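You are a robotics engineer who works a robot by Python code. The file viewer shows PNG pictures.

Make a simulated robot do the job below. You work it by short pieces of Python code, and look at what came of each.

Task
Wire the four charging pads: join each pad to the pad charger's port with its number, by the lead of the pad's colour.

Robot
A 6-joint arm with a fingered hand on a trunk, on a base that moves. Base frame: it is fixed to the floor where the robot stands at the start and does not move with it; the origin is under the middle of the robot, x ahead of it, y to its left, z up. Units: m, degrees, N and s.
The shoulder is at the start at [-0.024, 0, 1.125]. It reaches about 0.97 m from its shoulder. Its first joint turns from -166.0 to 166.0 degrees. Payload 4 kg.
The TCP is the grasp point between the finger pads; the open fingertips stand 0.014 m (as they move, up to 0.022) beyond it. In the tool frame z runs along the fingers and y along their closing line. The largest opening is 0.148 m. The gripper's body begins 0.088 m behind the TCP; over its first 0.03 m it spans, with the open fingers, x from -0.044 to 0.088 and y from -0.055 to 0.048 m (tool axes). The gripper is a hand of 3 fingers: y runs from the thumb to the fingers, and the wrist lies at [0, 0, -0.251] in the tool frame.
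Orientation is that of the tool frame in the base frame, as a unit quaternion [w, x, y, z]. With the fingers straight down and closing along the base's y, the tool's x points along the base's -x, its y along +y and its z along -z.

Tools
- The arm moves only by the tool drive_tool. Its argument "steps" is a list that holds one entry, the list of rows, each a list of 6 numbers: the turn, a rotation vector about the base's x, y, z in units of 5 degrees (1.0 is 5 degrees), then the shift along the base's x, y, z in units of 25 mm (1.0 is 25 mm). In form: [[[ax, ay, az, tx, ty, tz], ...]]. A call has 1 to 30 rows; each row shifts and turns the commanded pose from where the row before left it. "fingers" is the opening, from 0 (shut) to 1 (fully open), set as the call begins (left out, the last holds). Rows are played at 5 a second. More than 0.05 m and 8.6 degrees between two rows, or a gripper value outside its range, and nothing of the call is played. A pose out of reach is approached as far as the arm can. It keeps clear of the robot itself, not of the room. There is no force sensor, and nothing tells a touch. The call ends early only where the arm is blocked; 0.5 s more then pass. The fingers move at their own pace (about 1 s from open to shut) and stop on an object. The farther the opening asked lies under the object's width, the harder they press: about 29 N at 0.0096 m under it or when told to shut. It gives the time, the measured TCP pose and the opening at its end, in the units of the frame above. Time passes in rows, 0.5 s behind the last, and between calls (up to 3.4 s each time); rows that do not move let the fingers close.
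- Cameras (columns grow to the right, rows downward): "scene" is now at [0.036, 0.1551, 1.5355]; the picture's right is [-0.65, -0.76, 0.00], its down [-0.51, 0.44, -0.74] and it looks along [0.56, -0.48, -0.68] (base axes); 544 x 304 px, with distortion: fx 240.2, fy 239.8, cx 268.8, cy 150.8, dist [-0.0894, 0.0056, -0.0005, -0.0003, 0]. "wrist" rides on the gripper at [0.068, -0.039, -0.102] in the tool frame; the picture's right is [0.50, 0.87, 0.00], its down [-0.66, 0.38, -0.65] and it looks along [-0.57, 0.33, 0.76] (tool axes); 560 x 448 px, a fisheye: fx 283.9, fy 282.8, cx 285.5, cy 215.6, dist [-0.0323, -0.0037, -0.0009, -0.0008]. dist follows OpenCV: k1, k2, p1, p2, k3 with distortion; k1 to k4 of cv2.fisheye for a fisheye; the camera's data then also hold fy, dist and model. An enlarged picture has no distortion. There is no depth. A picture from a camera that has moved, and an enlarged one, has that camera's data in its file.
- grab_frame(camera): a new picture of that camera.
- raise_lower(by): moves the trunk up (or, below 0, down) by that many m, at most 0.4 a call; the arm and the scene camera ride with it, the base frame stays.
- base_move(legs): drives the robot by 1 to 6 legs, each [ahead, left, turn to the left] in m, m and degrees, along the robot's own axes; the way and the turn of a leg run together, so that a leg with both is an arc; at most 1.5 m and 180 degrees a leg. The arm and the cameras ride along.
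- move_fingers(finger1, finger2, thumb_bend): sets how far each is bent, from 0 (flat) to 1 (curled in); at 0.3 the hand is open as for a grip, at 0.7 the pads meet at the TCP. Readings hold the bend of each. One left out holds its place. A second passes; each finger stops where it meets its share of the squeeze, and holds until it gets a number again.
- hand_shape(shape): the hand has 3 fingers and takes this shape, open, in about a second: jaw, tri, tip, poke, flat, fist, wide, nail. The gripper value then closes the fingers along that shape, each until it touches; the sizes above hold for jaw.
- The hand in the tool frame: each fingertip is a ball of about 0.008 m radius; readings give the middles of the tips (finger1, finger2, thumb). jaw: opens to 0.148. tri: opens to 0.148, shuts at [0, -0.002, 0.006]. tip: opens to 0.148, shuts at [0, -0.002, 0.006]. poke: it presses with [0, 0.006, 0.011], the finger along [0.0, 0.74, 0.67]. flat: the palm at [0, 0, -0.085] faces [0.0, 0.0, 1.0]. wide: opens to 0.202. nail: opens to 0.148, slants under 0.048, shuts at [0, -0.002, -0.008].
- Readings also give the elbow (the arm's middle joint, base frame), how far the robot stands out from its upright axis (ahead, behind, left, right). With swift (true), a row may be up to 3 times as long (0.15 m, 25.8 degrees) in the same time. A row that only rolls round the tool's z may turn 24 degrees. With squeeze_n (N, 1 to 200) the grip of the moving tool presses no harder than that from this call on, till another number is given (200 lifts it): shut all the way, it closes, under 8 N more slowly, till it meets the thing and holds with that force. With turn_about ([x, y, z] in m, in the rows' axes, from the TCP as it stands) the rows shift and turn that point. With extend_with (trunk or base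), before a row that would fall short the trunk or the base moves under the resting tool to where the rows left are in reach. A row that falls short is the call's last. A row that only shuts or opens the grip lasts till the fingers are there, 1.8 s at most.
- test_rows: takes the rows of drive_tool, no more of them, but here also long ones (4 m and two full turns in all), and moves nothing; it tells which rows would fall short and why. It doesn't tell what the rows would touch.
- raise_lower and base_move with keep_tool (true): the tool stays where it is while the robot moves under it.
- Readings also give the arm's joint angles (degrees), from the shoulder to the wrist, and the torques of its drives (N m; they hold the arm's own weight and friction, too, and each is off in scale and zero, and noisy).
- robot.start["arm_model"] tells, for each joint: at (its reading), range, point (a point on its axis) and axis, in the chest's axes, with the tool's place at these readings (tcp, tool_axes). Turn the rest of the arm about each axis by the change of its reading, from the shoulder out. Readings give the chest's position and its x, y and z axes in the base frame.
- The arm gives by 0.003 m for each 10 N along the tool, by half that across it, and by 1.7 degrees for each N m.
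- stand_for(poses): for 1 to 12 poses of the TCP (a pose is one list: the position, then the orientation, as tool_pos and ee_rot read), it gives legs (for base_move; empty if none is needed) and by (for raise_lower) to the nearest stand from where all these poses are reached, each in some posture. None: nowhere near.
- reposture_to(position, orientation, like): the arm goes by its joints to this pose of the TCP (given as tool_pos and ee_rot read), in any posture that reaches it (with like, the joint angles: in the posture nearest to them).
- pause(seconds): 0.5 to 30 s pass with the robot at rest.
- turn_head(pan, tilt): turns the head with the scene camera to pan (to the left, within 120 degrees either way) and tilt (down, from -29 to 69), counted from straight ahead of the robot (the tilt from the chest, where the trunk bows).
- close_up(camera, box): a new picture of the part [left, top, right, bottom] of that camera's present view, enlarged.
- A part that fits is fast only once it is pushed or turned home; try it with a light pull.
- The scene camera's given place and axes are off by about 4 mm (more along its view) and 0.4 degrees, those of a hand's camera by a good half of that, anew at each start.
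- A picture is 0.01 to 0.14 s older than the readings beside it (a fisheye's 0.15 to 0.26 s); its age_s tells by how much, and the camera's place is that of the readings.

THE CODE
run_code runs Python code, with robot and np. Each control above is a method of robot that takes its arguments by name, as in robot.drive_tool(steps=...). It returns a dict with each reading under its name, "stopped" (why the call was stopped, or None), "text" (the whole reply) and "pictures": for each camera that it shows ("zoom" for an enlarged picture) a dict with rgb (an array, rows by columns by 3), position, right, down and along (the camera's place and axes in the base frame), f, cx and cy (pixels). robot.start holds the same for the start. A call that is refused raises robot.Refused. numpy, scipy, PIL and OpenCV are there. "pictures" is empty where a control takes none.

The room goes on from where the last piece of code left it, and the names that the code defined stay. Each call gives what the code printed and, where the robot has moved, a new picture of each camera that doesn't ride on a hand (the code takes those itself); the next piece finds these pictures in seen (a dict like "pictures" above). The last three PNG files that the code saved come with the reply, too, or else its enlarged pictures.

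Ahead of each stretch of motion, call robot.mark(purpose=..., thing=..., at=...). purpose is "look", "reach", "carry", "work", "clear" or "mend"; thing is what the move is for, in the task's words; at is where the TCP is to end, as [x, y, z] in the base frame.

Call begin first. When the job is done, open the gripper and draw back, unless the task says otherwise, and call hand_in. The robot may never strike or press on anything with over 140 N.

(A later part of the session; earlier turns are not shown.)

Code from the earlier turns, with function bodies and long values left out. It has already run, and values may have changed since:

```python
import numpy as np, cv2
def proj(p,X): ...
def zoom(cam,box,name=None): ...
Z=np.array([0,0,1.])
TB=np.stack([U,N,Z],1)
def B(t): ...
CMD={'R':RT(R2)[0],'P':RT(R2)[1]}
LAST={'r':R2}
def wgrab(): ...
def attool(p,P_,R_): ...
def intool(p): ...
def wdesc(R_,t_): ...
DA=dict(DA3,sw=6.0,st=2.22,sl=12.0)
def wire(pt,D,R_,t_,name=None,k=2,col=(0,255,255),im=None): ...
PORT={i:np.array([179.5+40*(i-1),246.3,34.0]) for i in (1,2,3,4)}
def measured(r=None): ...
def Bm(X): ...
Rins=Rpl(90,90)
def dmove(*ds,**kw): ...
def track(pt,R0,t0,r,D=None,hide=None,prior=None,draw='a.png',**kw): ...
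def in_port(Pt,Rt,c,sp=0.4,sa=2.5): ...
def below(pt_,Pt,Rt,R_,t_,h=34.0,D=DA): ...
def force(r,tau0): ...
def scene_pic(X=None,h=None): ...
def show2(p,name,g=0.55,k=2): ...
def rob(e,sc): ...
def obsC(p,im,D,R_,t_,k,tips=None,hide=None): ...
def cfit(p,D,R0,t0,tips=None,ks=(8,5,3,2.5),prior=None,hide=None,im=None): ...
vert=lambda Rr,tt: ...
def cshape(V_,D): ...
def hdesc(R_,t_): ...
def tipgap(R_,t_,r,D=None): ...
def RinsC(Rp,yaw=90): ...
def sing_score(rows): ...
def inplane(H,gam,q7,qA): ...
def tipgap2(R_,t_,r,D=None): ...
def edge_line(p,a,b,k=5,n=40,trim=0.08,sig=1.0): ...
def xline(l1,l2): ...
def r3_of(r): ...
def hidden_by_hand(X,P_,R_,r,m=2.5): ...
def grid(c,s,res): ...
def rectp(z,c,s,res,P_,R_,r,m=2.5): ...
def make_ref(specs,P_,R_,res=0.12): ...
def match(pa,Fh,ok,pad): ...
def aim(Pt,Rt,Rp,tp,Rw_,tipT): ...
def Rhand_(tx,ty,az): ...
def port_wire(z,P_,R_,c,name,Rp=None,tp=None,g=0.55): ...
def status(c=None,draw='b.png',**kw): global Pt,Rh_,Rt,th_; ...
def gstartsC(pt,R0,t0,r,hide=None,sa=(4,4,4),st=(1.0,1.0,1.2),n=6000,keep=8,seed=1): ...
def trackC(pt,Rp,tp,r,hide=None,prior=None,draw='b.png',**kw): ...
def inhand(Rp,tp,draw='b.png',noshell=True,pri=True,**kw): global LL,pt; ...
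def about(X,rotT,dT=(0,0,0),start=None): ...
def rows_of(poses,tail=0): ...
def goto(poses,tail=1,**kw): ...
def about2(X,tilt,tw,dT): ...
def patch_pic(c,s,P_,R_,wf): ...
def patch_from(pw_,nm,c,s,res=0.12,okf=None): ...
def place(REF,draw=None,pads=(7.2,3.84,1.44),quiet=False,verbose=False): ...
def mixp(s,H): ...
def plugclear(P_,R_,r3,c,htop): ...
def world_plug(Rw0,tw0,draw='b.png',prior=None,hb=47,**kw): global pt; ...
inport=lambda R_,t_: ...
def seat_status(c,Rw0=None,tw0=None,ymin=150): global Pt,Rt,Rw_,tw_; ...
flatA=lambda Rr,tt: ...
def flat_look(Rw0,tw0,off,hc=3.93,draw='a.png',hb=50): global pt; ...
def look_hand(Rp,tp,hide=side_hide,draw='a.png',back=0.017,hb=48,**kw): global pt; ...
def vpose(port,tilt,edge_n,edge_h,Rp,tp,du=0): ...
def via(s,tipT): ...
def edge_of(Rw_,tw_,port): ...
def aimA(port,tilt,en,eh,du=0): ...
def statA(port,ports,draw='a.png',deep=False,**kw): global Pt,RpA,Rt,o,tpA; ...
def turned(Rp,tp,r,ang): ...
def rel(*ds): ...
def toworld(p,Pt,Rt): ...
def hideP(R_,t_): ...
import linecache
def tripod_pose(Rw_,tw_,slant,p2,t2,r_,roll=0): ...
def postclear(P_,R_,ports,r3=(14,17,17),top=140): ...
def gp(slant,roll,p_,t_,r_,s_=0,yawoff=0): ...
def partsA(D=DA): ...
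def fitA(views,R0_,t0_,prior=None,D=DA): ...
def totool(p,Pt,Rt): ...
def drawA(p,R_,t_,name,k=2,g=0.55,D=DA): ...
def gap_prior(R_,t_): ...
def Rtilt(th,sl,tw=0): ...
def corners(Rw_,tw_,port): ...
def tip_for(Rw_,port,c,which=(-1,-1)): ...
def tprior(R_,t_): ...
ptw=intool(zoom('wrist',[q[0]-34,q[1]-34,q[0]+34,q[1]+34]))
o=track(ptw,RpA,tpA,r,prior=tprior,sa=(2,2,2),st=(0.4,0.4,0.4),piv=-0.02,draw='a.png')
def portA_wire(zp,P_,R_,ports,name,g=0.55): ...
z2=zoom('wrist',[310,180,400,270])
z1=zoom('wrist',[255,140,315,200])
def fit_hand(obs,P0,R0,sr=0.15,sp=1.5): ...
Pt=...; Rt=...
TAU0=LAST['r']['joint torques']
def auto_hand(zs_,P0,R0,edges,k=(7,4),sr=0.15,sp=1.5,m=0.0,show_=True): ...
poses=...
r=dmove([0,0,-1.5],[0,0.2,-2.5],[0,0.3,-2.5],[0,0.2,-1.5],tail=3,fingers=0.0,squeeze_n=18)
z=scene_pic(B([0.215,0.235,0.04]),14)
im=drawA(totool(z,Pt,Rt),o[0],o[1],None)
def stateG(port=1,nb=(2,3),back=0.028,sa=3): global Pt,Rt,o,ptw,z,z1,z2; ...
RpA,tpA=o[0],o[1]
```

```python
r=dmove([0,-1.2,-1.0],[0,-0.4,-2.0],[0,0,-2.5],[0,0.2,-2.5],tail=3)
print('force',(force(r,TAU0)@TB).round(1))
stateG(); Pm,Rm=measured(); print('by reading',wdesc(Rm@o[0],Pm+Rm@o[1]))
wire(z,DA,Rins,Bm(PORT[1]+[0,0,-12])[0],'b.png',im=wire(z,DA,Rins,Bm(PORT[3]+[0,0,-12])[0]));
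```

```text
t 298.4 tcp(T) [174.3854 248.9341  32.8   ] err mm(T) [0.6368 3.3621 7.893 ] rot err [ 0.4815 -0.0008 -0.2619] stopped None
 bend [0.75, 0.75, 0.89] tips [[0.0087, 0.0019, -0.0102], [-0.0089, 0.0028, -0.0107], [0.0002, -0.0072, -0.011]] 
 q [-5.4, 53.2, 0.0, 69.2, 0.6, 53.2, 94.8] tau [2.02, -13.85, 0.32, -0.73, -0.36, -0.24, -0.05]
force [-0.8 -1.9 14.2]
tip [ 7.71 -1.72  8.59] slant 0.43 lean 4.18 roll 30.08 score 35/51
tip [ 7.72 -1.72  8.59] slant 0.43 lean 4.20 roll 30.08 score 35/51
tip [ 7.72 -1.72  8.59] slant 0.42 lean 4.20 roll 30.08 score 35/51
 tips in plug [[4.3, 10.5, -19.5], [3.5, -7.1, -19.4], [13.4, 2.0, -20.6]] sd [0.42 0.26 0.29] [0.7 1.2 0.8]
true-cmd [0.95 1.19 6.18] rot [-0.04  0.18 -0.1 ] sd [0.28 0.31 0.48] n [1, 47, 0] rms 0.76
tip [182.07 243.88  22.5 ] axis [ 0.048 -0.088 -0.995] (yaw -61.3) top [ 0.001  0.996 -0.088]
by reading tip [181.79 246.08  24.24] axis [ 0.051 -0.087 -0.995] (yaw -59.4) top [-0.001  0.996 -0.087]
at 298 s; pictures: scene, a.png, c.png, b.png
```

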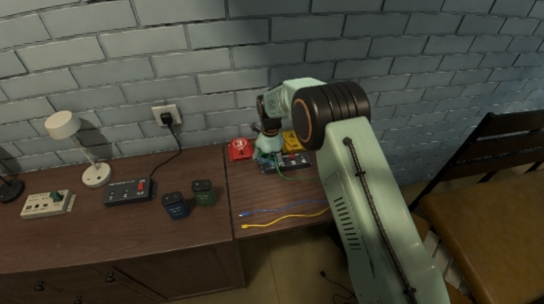

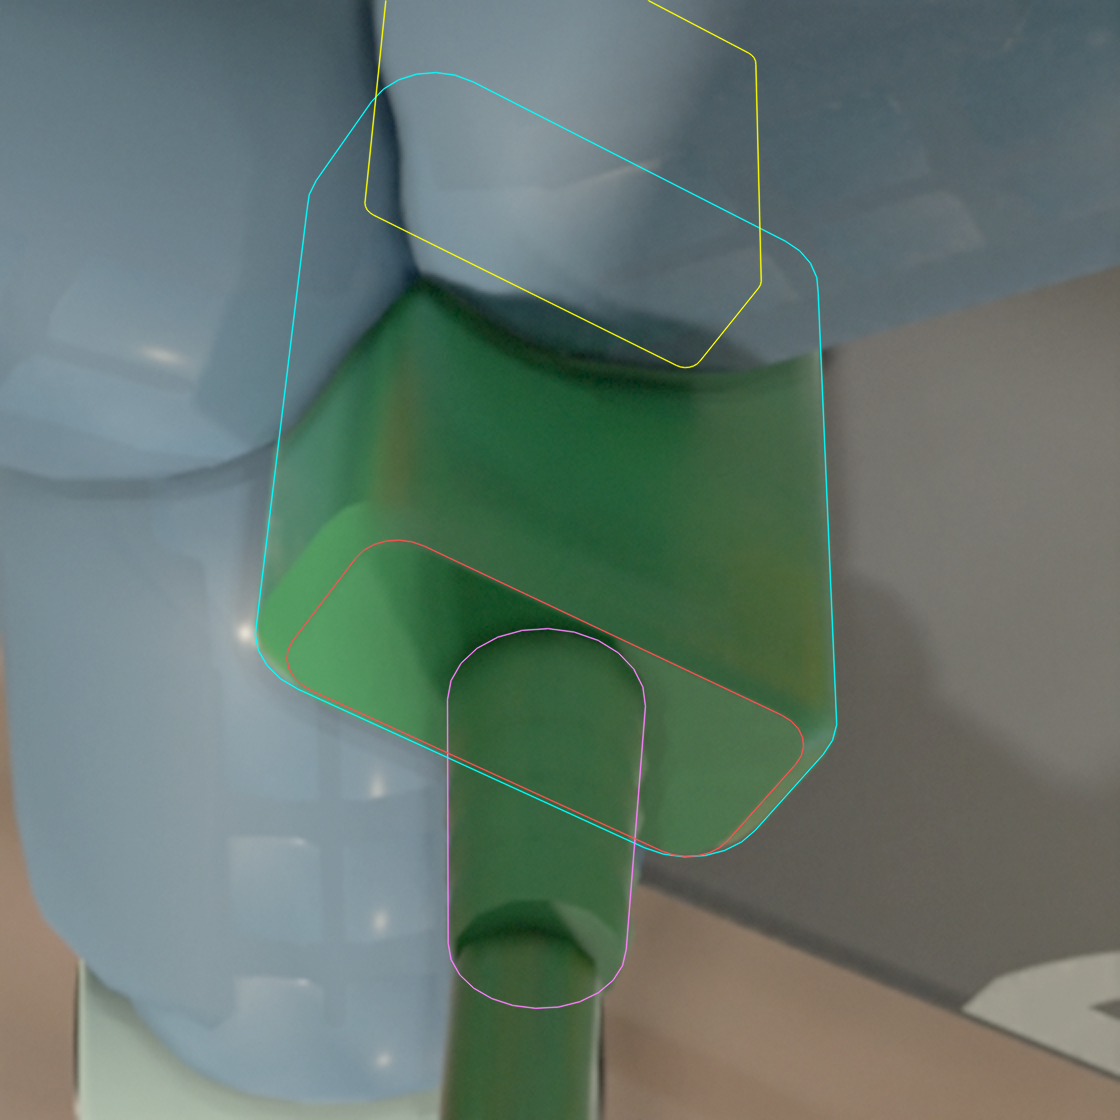

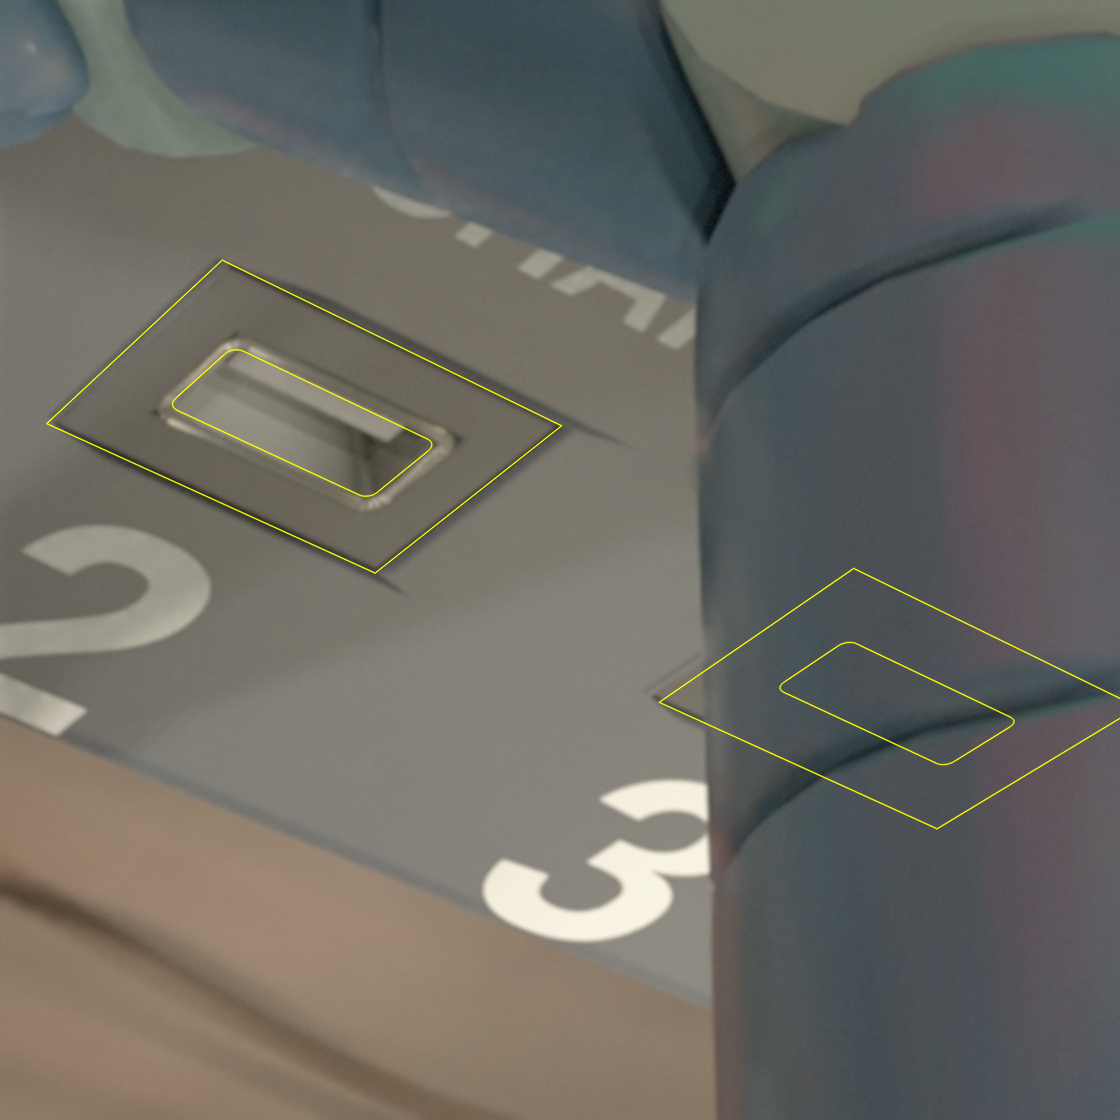

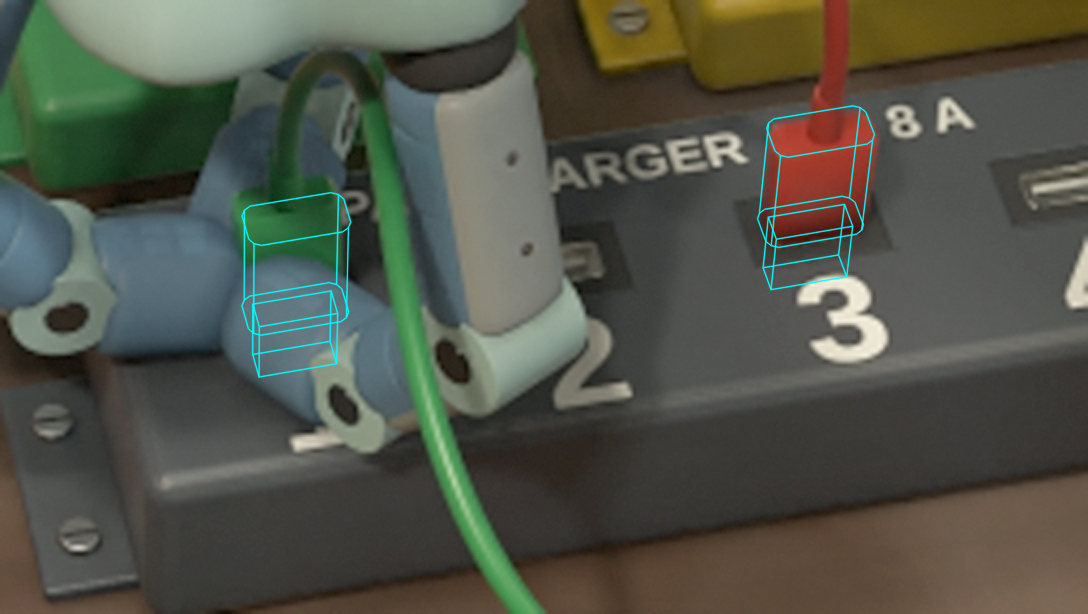

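```python
r=dmove([0,0.6,3.5],[0,0.6,3.2])
r=dmove([0,0,0.5],[1.0,1.0,2.0],[1.0,1.0,3.5],[0,0,3.0],tail=3,fingers=0.13)
TAU1=r['joint torques']
Pt,Rt=measured()
Rp_,tp_=Rt.T@Rins,Rt.T@(Bm(PORT[1]+[0,0,-9.5])[0]-Pt)
wf=wgrab(); pw_=attool(wf,Pt,Rt)
q=proj(pw_,Bm(PORT[1]+[0,0,12]))[0]; z1=zoom('wrist',[q[0]-46,q[1]-46,q[0]+46,q[1]+46]); ptw=intool(z1)
q=proj(pw_,Bm(PORT[2]+[15,0,0]))[0]; z2=zoom('wrist',[q[0]-46,q[1]-46,q[0]+46,q[1]+46])
Pt,Rt=auto_hand([(z1,[1]),(z2,[2,3])],Pt,Rt,lambda i,X:np.ones(len(X),bool) if i==2 else X[:,0]<-7,k=(14,8,4),m=-0.3,sp=0.8)
o=track(ptw,Rp_,tp_,r,prior=in_port(Pt,Rt,PORT[1]),hide=lambda R_,t_:(lambda p_:below(p_,Pt,Rt,R_,t_)),sa=(2,2,2),st=(0.5,0.5,1.2),draw='a.png'); drawA(ptw,o[0],o[1],'a.png')
print(wdesc(Rt@o[0],Pt+Rt@o[1]))
z=scene_pic(B([0.215,0.235,0.04]),14);wire(z,DA,Rins,Bm(PORT[1]+[0,0,-12])[0],'b.png',im=wire(z,DA,Rins,Bm(PORT[3]+[0,0,-12])[0]));
```

```text
t 299.2 tcp(T) [173.222 247.951  33.   ] err mm(T) [-0.5266  1.179   1.393 ] rot err [ 0.0249 -0.0692 -0.2731] stopped None
 bend [0.75, 0.75, 0.89] tips [[0.0087, 0.0019, -0.0102], [-0.0089, 0.0028, -0.0107], [0.0002, -0.0072, -0.011]] 
 q [-5.4, 53.2, 0.0, 69.1, 0.6, 53.6, 94.7] tau [2.8, -22.03, 0.54, -5.12, -0.4, -0.22, -0.15]
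t 301.6 tcp(T) [176.9034 250.9588  39.3   ] err mm(T) [ 1.1548  2.1867 -1.307 ] rot err [-0.1055  0.0269 -0.2752] stopped None
 bend [0.7, 0.7, 0.58] tips [[0.0147, 0.0097, -0.0077], [-0.0162, 0.0087, -0.0078], [-0.0002, -0.0185, -0.0084]] 
 q [-5.1, 52.8, 0.0, 68.4, 0.7, 54.9, 94.5] tau [0.79, -24.57, -0.06, -5.71, 0.03, -0.16, -0.02]
true-cmd [0.28 1.84 0.69] rot [ 0.78 -0.28  0.3 ] sd [0.17 0.31 0.48] n [10, 64, 17] rms 1.77
tip [ 4.8   0.94 16.84] slant 3.04 lean 0.00 roll 30.58 score 52/71
tip [ 4.81  0.94 16.83] slant 3.03 lean 0.03 roll 30.57 score 52/72
tip [ 4.8   0.94 16.84] slant 3.04 lean -0.00 roll 30.58 score 52/72
 tips in plug [[-6.8, 19.0, -23.5], [-5.6, -11.9, -25.1], [21.5, 4.4, -25.7]] sd [0.31 0.16 0.33] [0.4 0.8 1.1]
tip [179.55 246.52  24.61] axis [ 0.015 -0.008 -1.   ] (yaw -26.6) top [-0.015  1.    -0.008]
at 302 s; pictures: scene, a.png, b.png
```

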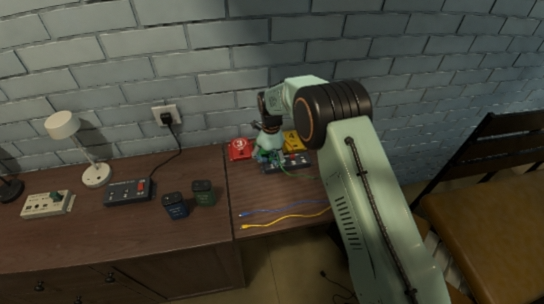

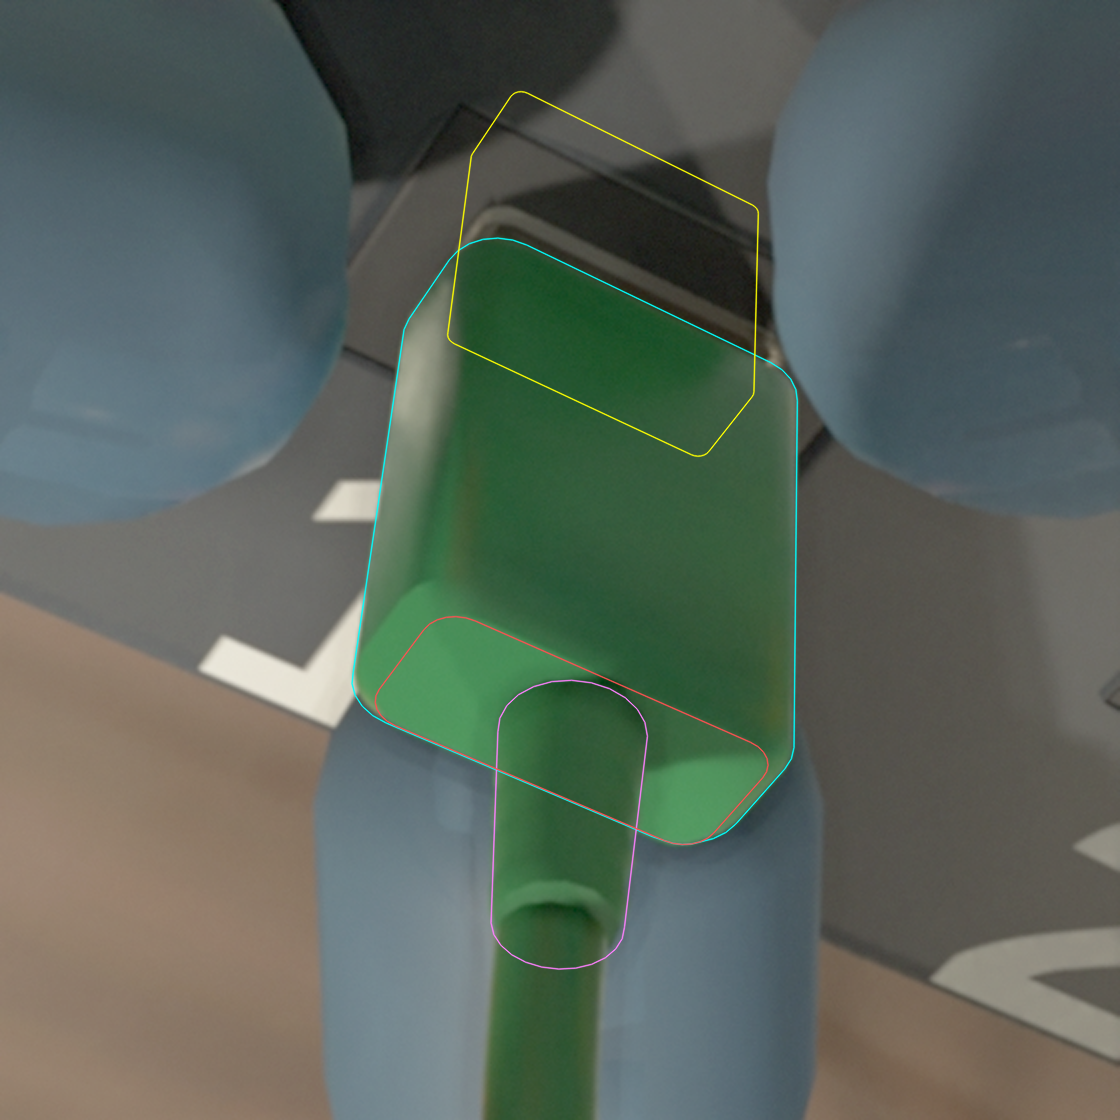

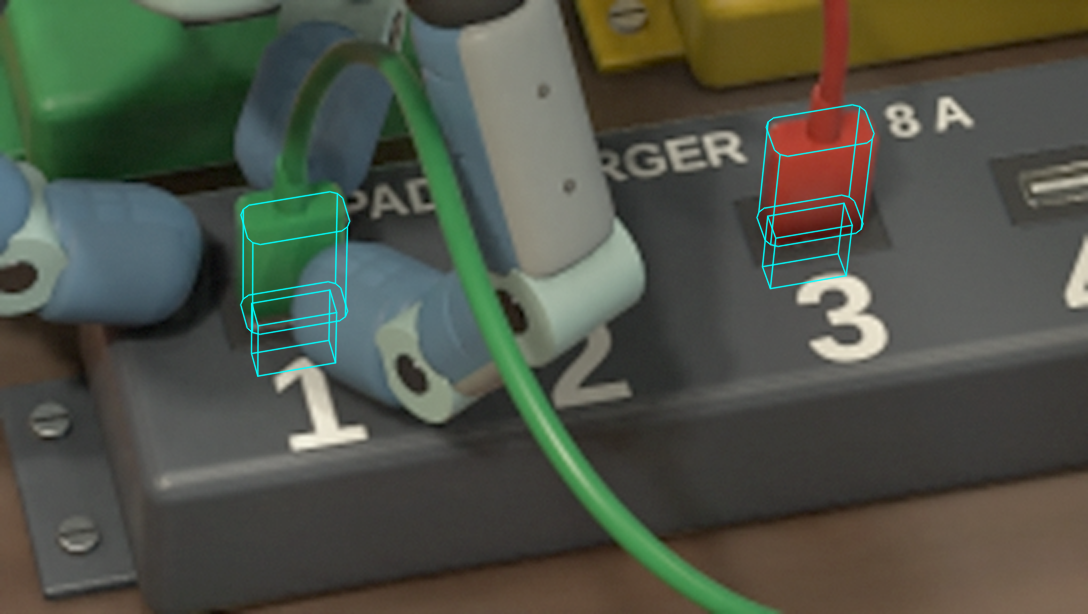

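```python
r=dmove([0.3,-2.2,2.5])
r=dmove([0,0,0],tail=1,fingers=0.0,squeeze_n=22)
TAU0=r['joint torques']
r=dmove([0,-0.2,-2.5],[0,-0.5,-3.5],[0,-0.6,-3.5],[0,-0.6,-3.0],[0,-0.3,-2.0],tail=2)
print('force',(force(r,TAU0)@TB).round(1))
z=scene_pic(B([0.215,0.235,0.04]),14);wire(z,DA,Rins,Bm(PORT[1]+[0,0,-12])[0],'b.png',im=wire(z,DA,Rins,Bm(PORT[3]+[0,0,-12])[0]));
Pt,Rt=measured(); pw_=attool(wgrab(),Pt,Rt)
q=proj(pw_,Bm(PORT[1]+[0,0,14]))[0]; z1=zoom('wrist',[q[0]-46,q[1]-46,q[0]+46,q[1]+46]); drawA(attool(z1,Pt,Rt),Rins,Bm(PORT[1]+[0,0,-12])[0],'a.png');
```

```text
t 302.2 tcp(T) [175.2728 247.7415  42.7   ] err mm(T) [-0.7758  1.1694 -0.407 ] rot err [-0.1055  0.0269 -0.2752] stopped None
 bend [0.7, 0.7, 0.58] tips [[0.0147, 0.0097, -0.0077], [-0.0155, 0.0091, -0.008], [-0.0002, -0.0185, -0.0084]] 
 q [-5.1, 52.2, 0.0, 69.3, 0.7, 54.6, 94.5] tau [1.3, -25.0, 0.65, -6.26, -0.01, -0.07, -0.08]
t 303.8 tcp(T) [175.148  247.8079  42.4   ] err mm(T) [-0.9006  1.2358 -0.707 ] rot err [-0.0884 -0.0864 -0.2716] stopped None
 bend [0.73, 0.73, 0.63] tips [[0.0101, 0.0033, -0.0086], [-0.0106, 0.0034, -0.008], [0.0002, -0.0086, -0.0088]] 
 q [-5.2, 52.2, 0.0, 69.3, 0.6, 54.6, 94.6] tau [1.51, -25.9, 0.53, -6.77, -0.15, -0.37, -0.04]
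t 305.3 tcp(T) [172.234  246.3941  35.4   ] err mm(T) [-3.8146  2.0221  6.793 ] rot err [ 0.3858 -0.1274 -0.1437] stopped None
 bend [0.75, 0.74, 0.89] tips [[0.0099, -0.0003, -0.0103], [-0.0109, 0.0, -0.0085], [0.0003, -0.0061, -0.0104]] 
 q [-5.4, 52.8, 0.0, 69.7, 0.6, 53.3, 94.7] tau [6.03, -15.21, 0.09, -1.74, -1.46, 0.2, -0.09]
force [-0.3 -7.2 14.6]
at 305 s; pictures: scene, b.png, a.png
```

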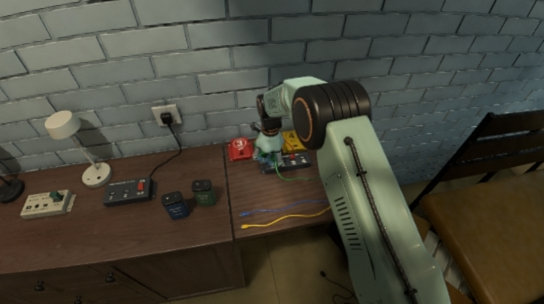

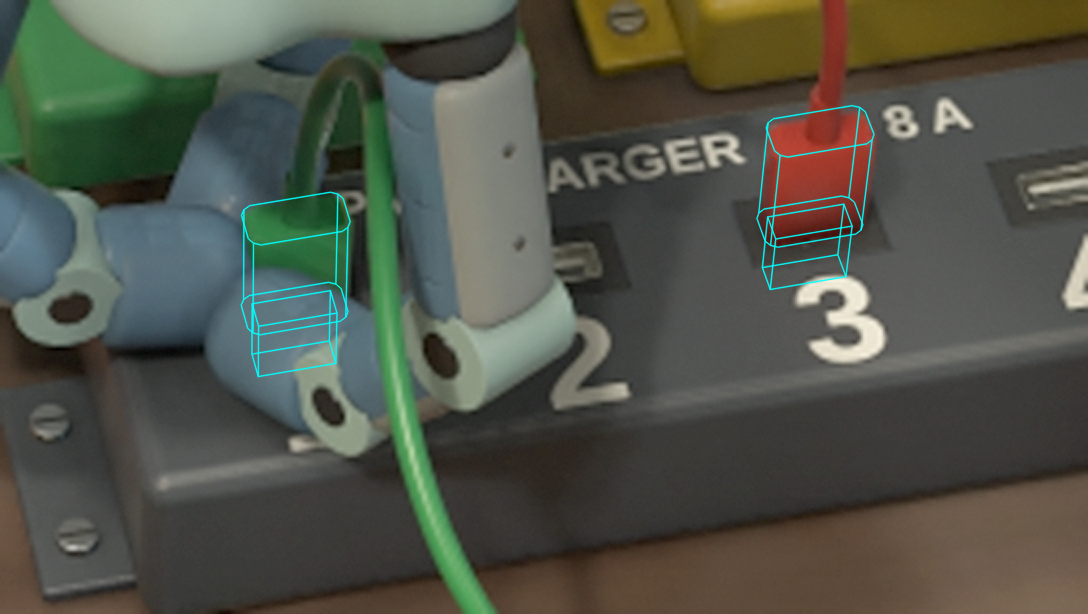

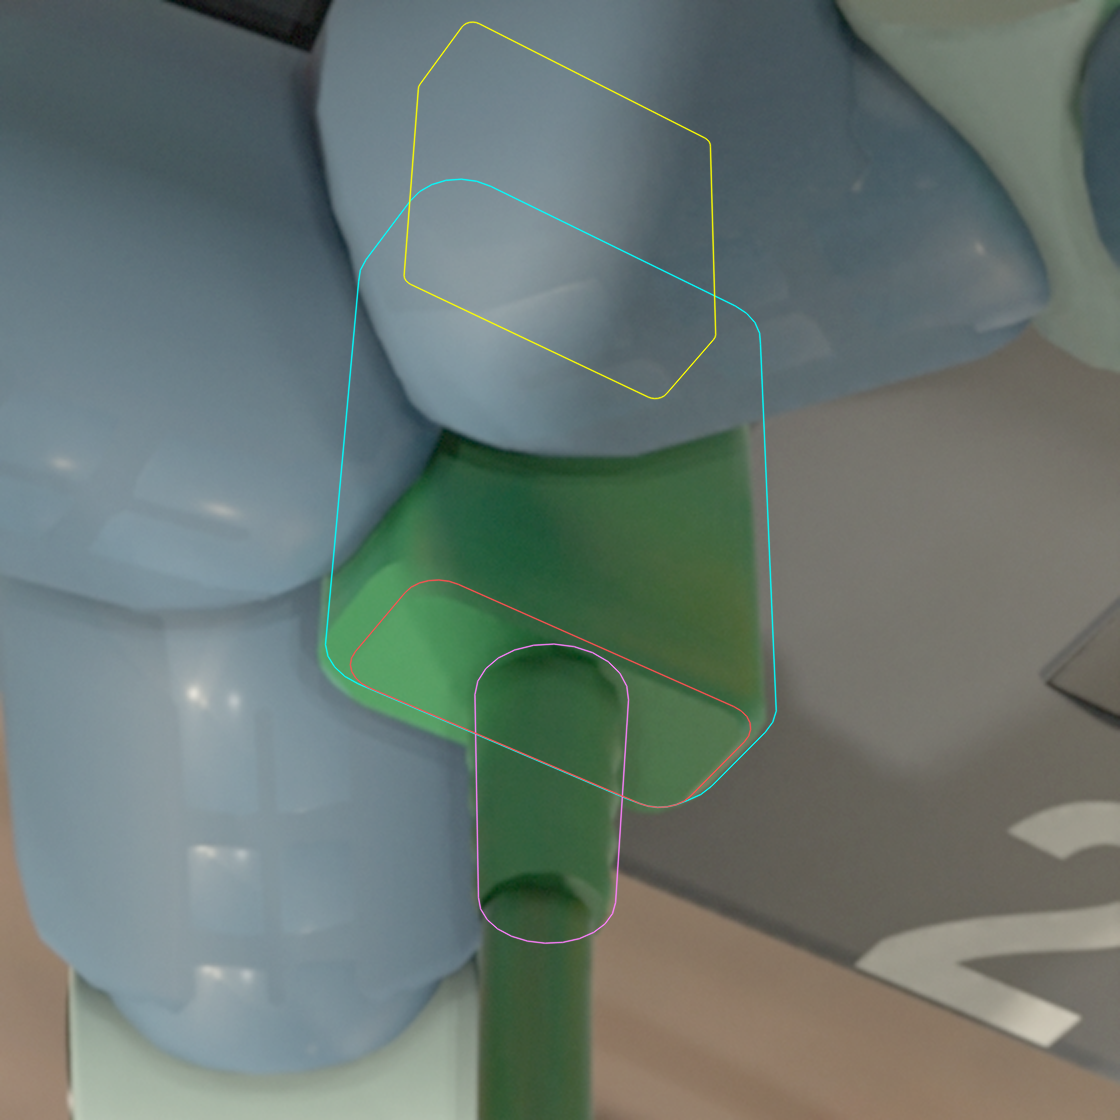

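```python
r=dmove([-0.3,0.6,4.0],[-0.5,0.8,3.5],[0,0.3,2.5],tail=1,fingers=0.02,squeeze_n=10)
print('force',(force(r,TAU0)@TB).round(1))
robot.mark(purpose='clear',thing='green lead, wide plug in port 1',at=[float(x) for x in CMD['P']+Z*0.03])
r=dmove([0,0,-1.0],[1.5,0,1.0],[1.5,0,4.0],[0,0,7.0],[0,0,7.0],tail=3,fingers=0.16,squeeze_n=30)
Pt,Rt=measured(); wf=wgrab(); pw_=attool(wf,Pt,Rt); show2(wf,'c.png',0.6,2)
q=proj(pw_,Bm(PORT[1]+[0,0,10]))[0]; z1=zoom('wrist',[q[0]-46,q[1]-46,q[0]+46,q[1]+46]); drawA(attool(z1,Pt,Rt),Rins,Bm(PORT[1]+[0,0,-12])[0],'a.png')
z=scene_pic(B([0.215,0.235,0.04]),14);wire(z,DA,Rins,Bm(PORT[1]+[0,0,-12])[0],'b.png',im=wire(z,DA,Rins,Bm(PORT[3]+[0,0,-12])[0]));
```

```text
t 306.6 tcp(T) [173.2938 247.0319  39.9   ] err mm(T) [-1.9548  0.9598  1.293 ] rot err [ 0.0291 -0.0656 -0.1429] stopped None
 bend [0.74, 0.73, 0.63] tips [[0.0101, 0.0011, -0.0076], [-0.01, 0.0018, -0.0071], [-0.0008, -0.0081, -0.0097]] 
 q [-5.3, 52.5, 0.0, 69.6, 0.7, 54.0, 94.7] tau [4.45, -25.02, 0.38, -5.43, -0.84, -0.03, -0.07]
force [ 0.  -4.3  1.7]
t 308.3 tcp(T) [178.8885 246.8601  56.4   ] err mm(T) [ 0.6399  0.788  -0.207 ] rot err [-0.0884 -0.0864 -0.2716] stopped None
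 bend [0.69, 0.69, 0.57] tips [[0.0167, 0.0101, -0.0078], [-0.0168, 0.0095, -0.0081], [0.0, -0.0205, -0.008]] 
 q [-5.0, 50.7, 0.0, 70.0, 0.7, 55.4, 94.4] tau [0.98, -24.33, 0.01, -6.62, 0.01, -0.12, -0.04]
at 308 s; pictures: scene, c.png, a.png, b.png
```

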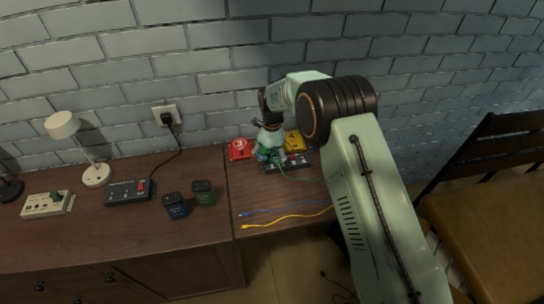

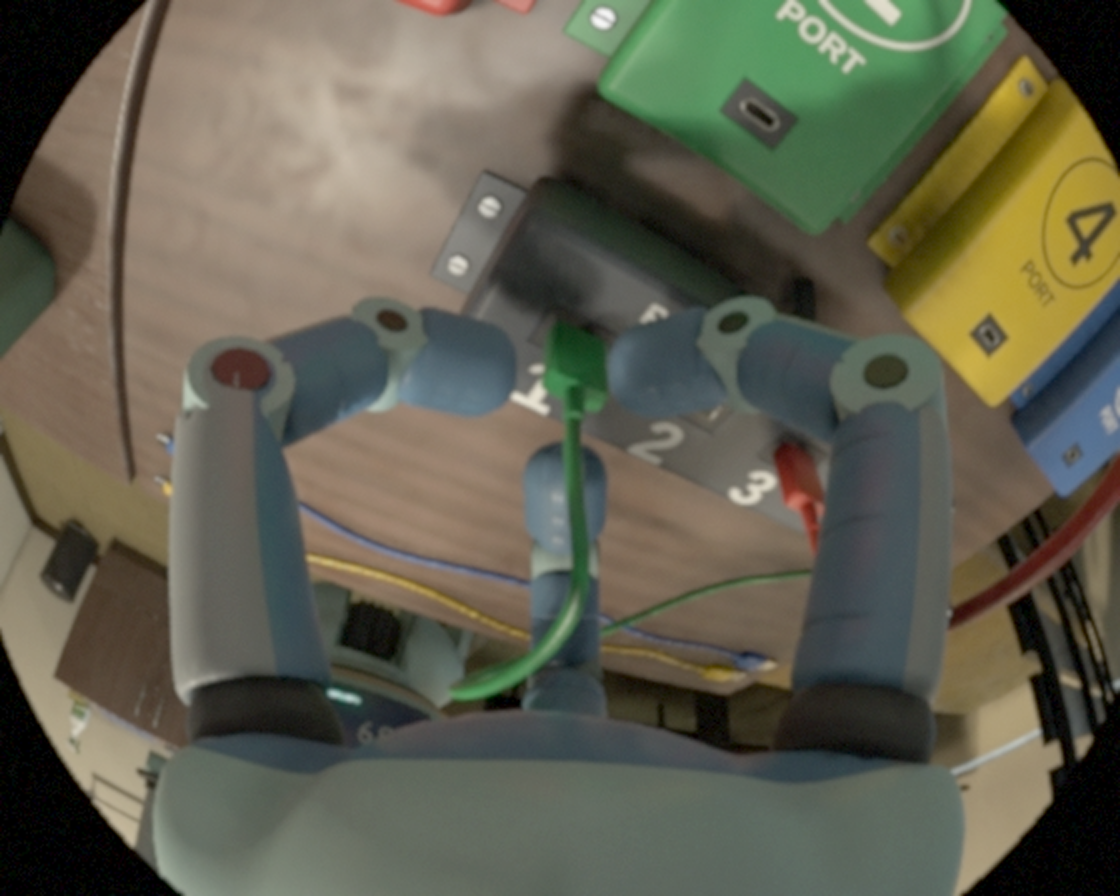

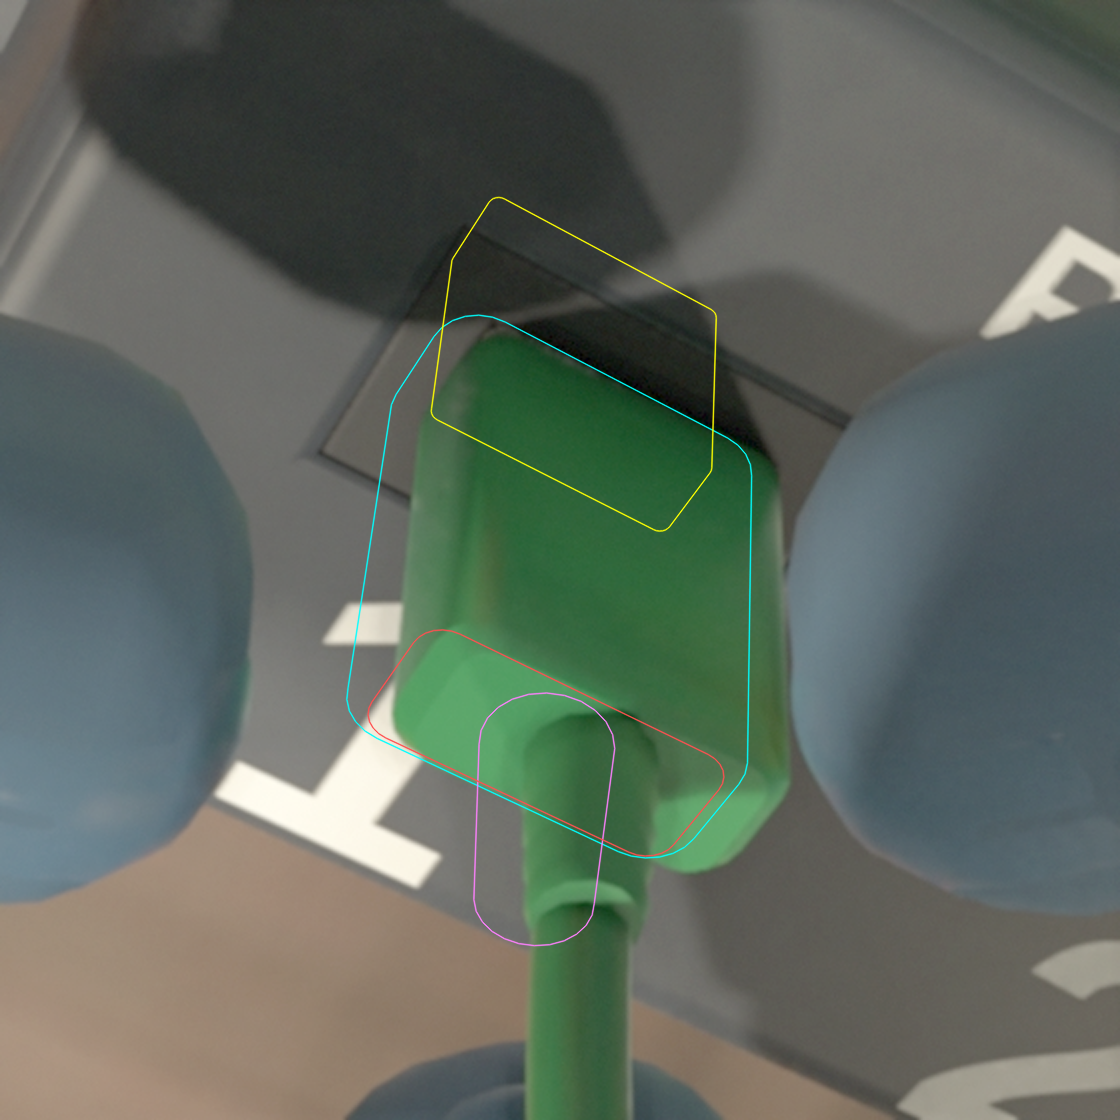

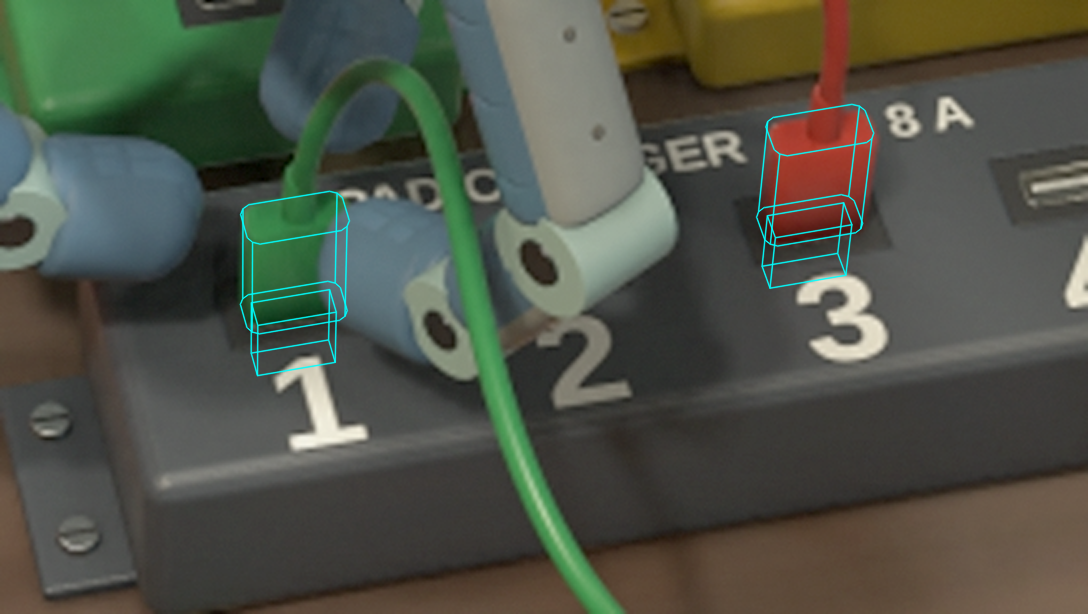

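```python
r=LAST['r']; Pt,Rt=measured(); ptw=intool(z1)
q=proj(pw_,Bm(PORT[2]+[20,0,0]))[0]; z2=zoom('wrist',[q[0]-56,q[1]-56,q[0]+56,q[1]+56])
Pt,Rt=auto_hand([(z1,[1]),(z2,[2,3])],Pt-TB@np.array([0.8,0,0])/1000,Rt,lambda i,X:(X[:,1]<0) if i==2 else ((X[:,0]<-8)|((X[:,1]>6)&(i==1))),k=(14,8,4),m=-0.3,sp=1.2)
portA_wire(z2,Pt,Rt,[2,3],'b.png'); portA_wire(z1,Pt,Rt,[1],'c.png')
Rp_,tp_=Rt.T@Rins,Rt.T@(Bm(PORT[1]+[0,0,-11.3])[0]-Pt)
o=track(ptw,Rp_,tp_,r,prior=in_port(Pt,Rt,PORT[1],0.15),hide=lambda R_,t_:(lambda p_:below(p_,Pt,Rt,R_,t_)),sa=(2,2,2),st=(0.4,0.4,0.8),draw='a.png'); drawA(ptw,o[0],o[1],'a.png')
print(wdesc(Rt@o[0],Pt+Rt@o[1]))
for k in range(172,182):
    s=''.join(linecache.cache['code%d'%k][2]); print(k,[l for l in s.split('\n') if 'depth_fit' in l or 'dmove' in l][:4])
```

```text
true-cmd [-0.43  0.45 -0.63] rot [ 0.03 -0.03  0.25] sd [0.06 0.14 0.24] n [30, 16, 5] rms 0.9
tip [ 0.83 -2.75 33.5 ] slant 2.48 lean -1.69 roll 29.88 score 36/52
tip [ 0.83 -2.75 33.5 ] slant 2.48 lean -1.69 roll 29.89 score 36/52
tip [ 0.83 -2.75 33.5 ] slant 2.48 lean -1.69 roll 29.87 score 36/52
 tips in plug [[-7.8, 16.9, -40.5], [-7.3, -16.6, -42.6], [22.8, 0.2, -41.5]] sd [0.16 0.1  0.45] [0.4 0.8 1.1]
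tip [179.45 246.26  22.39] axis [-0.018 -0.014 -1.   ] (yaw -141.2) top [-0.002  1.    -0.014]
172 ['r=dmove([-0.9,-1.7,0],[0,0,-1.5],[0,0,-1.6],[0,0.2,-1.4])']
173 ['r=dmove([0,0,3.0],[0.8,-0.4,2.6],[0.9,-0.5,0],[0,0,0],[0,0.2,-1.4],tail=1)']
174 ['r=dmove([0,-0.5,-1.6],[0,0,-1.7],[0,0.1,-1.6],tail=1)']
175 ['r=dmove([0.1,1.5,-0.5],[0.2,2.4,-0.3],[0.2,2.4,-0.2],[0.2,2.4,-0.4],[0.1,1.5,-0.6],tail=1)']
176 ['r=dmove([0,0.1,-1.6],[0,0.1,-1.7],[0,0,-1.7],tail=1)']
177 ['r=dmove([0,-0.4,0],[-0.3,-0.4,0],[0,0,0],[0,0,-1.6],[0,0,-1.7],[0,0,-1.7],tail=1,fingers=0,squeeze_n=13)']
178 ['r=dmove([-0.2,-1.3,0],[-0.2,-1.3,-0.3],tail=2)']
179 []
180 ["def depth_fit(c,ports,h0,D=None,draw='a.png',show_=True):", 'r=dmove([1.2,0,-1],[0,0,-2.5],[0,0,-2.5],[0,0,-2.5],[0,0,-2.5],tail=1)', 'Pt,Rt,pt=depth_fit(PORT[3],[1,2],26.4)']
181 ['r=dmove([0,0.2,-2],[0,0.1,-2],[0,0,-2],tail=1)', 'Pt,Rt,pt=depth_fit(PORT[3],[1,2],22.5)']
at 308 s; pictures: b.png, c.png, a.png
```

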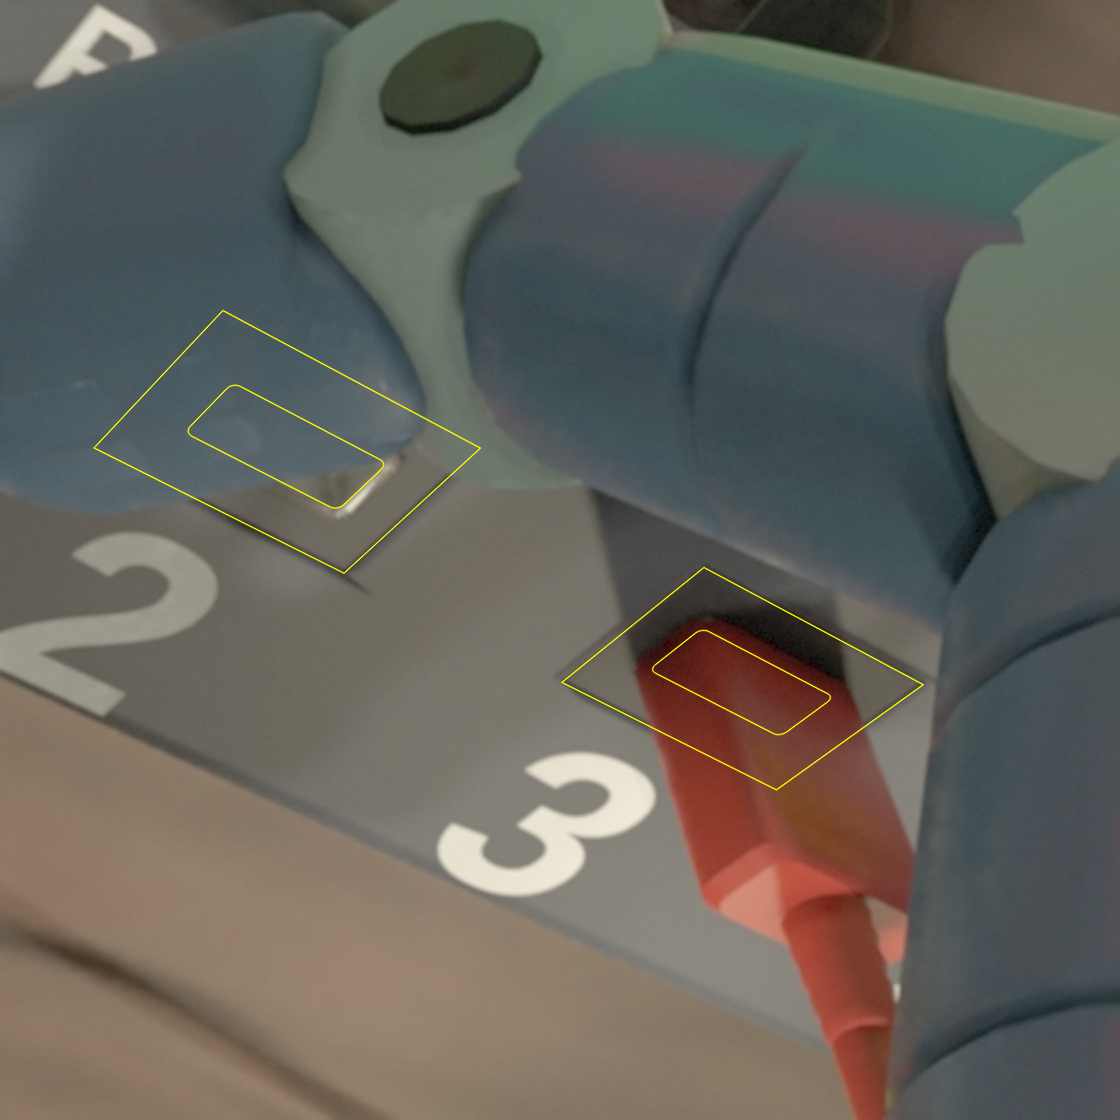

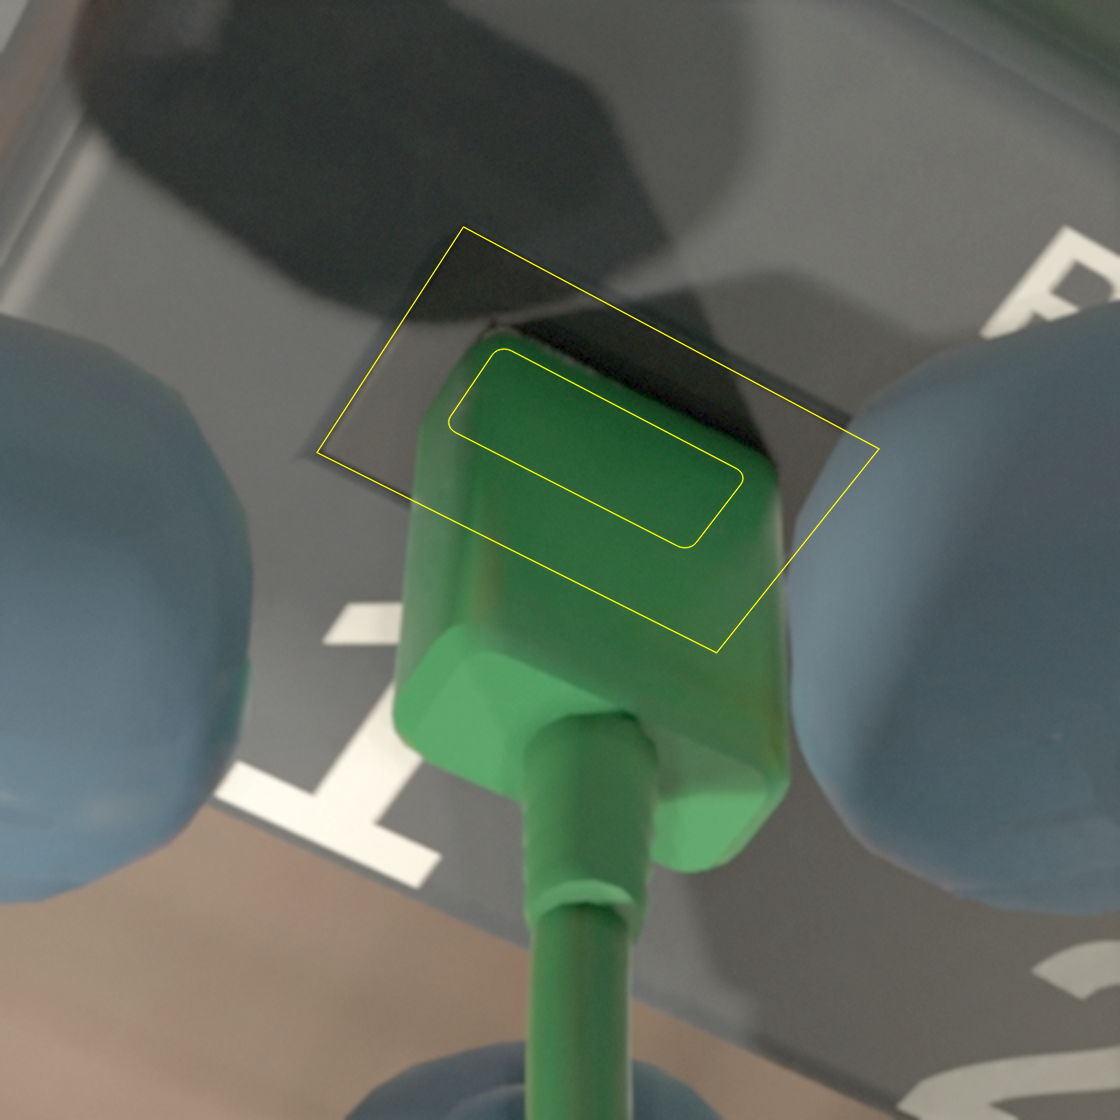

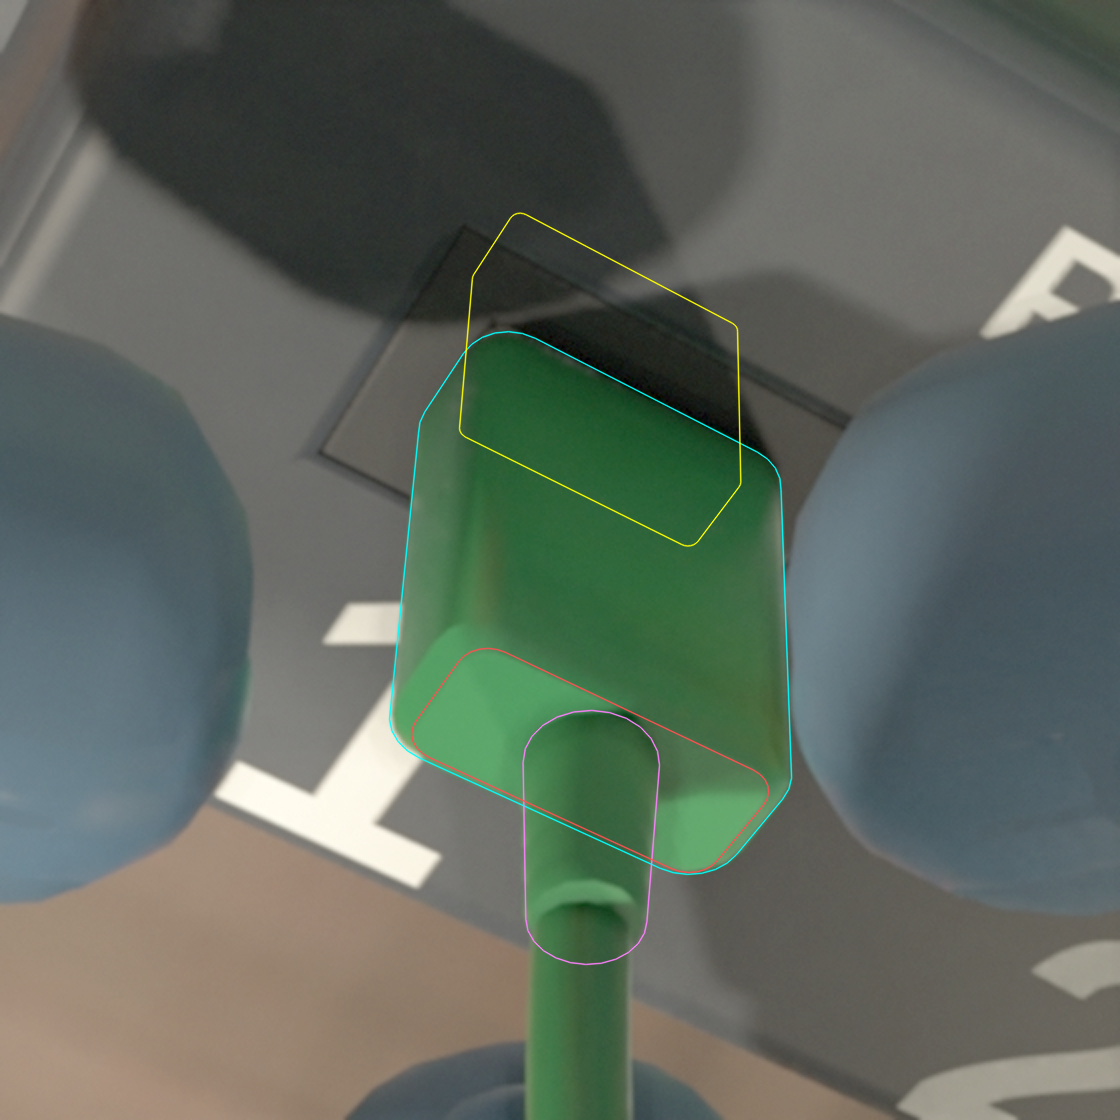

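```python
pw_=attool(wgrab(),Pt,Rt); q=proj(pw_,Bm(PORT[3]+[0,0,10]))[0]; z3=zoom('wrist',[q[0]-46,q[1]-46,q[0]+46,q[1]+46]); p3=intool(z3)
im=None
for d,col in ((-12,None),):
    drawA(attool(z3,Pt,Rt),Rins,Bm(PORT[3]+[0,0,-11.6])[0],'a.png')
Rp_,tp_=Rt.T@Rins,Rt.T@(Bm(PORT[3]+[0,0,-11.6])[0]-Pt)
def hd(R_,t_):
    def mk(p_):
        h1=below(p_,Pt,Rt,R_,t_); return lambda q:h1(q)|(q[:,0]>335)
    return mk
o3=track(p3,Rp_,tp_,r,prior=in_port(Pt,Rt,PORT[3],0.15),hide=hd,sa=(2,2,2),st=(0.4,0.4,0.8),draw='b.png')
print(wdesc(Rt@o3[0],Pt+Rt@o3[1]))
```

```text
tip [ 70.23 -42.65  33.14] slant 3.58 lean -2.09 roll 27.14 score 57/78
tip [ 70.23 -42.65  33.13] slant 3.58 lean -2.07 roll 27.14 score 57/78
tip [ 70.23 -42.65  33.15] slant 3.58 lean -2.13 roll 27.13 score 57/78
 tips in plug [[72.8, 14.3, -39.7], [71.8, -19.1, -42.5], [102.6, -3.8, -41.1]] sd [0.12 0.15 0.34] [1.  0.6 0.5]
tip [259.5  246.39  21.66] axis [-0.014  0.006 -1.   ] (yaw 157.1) top [0.046 0.999 0.005]
at 308 s; pictures: a.png, b.png
```

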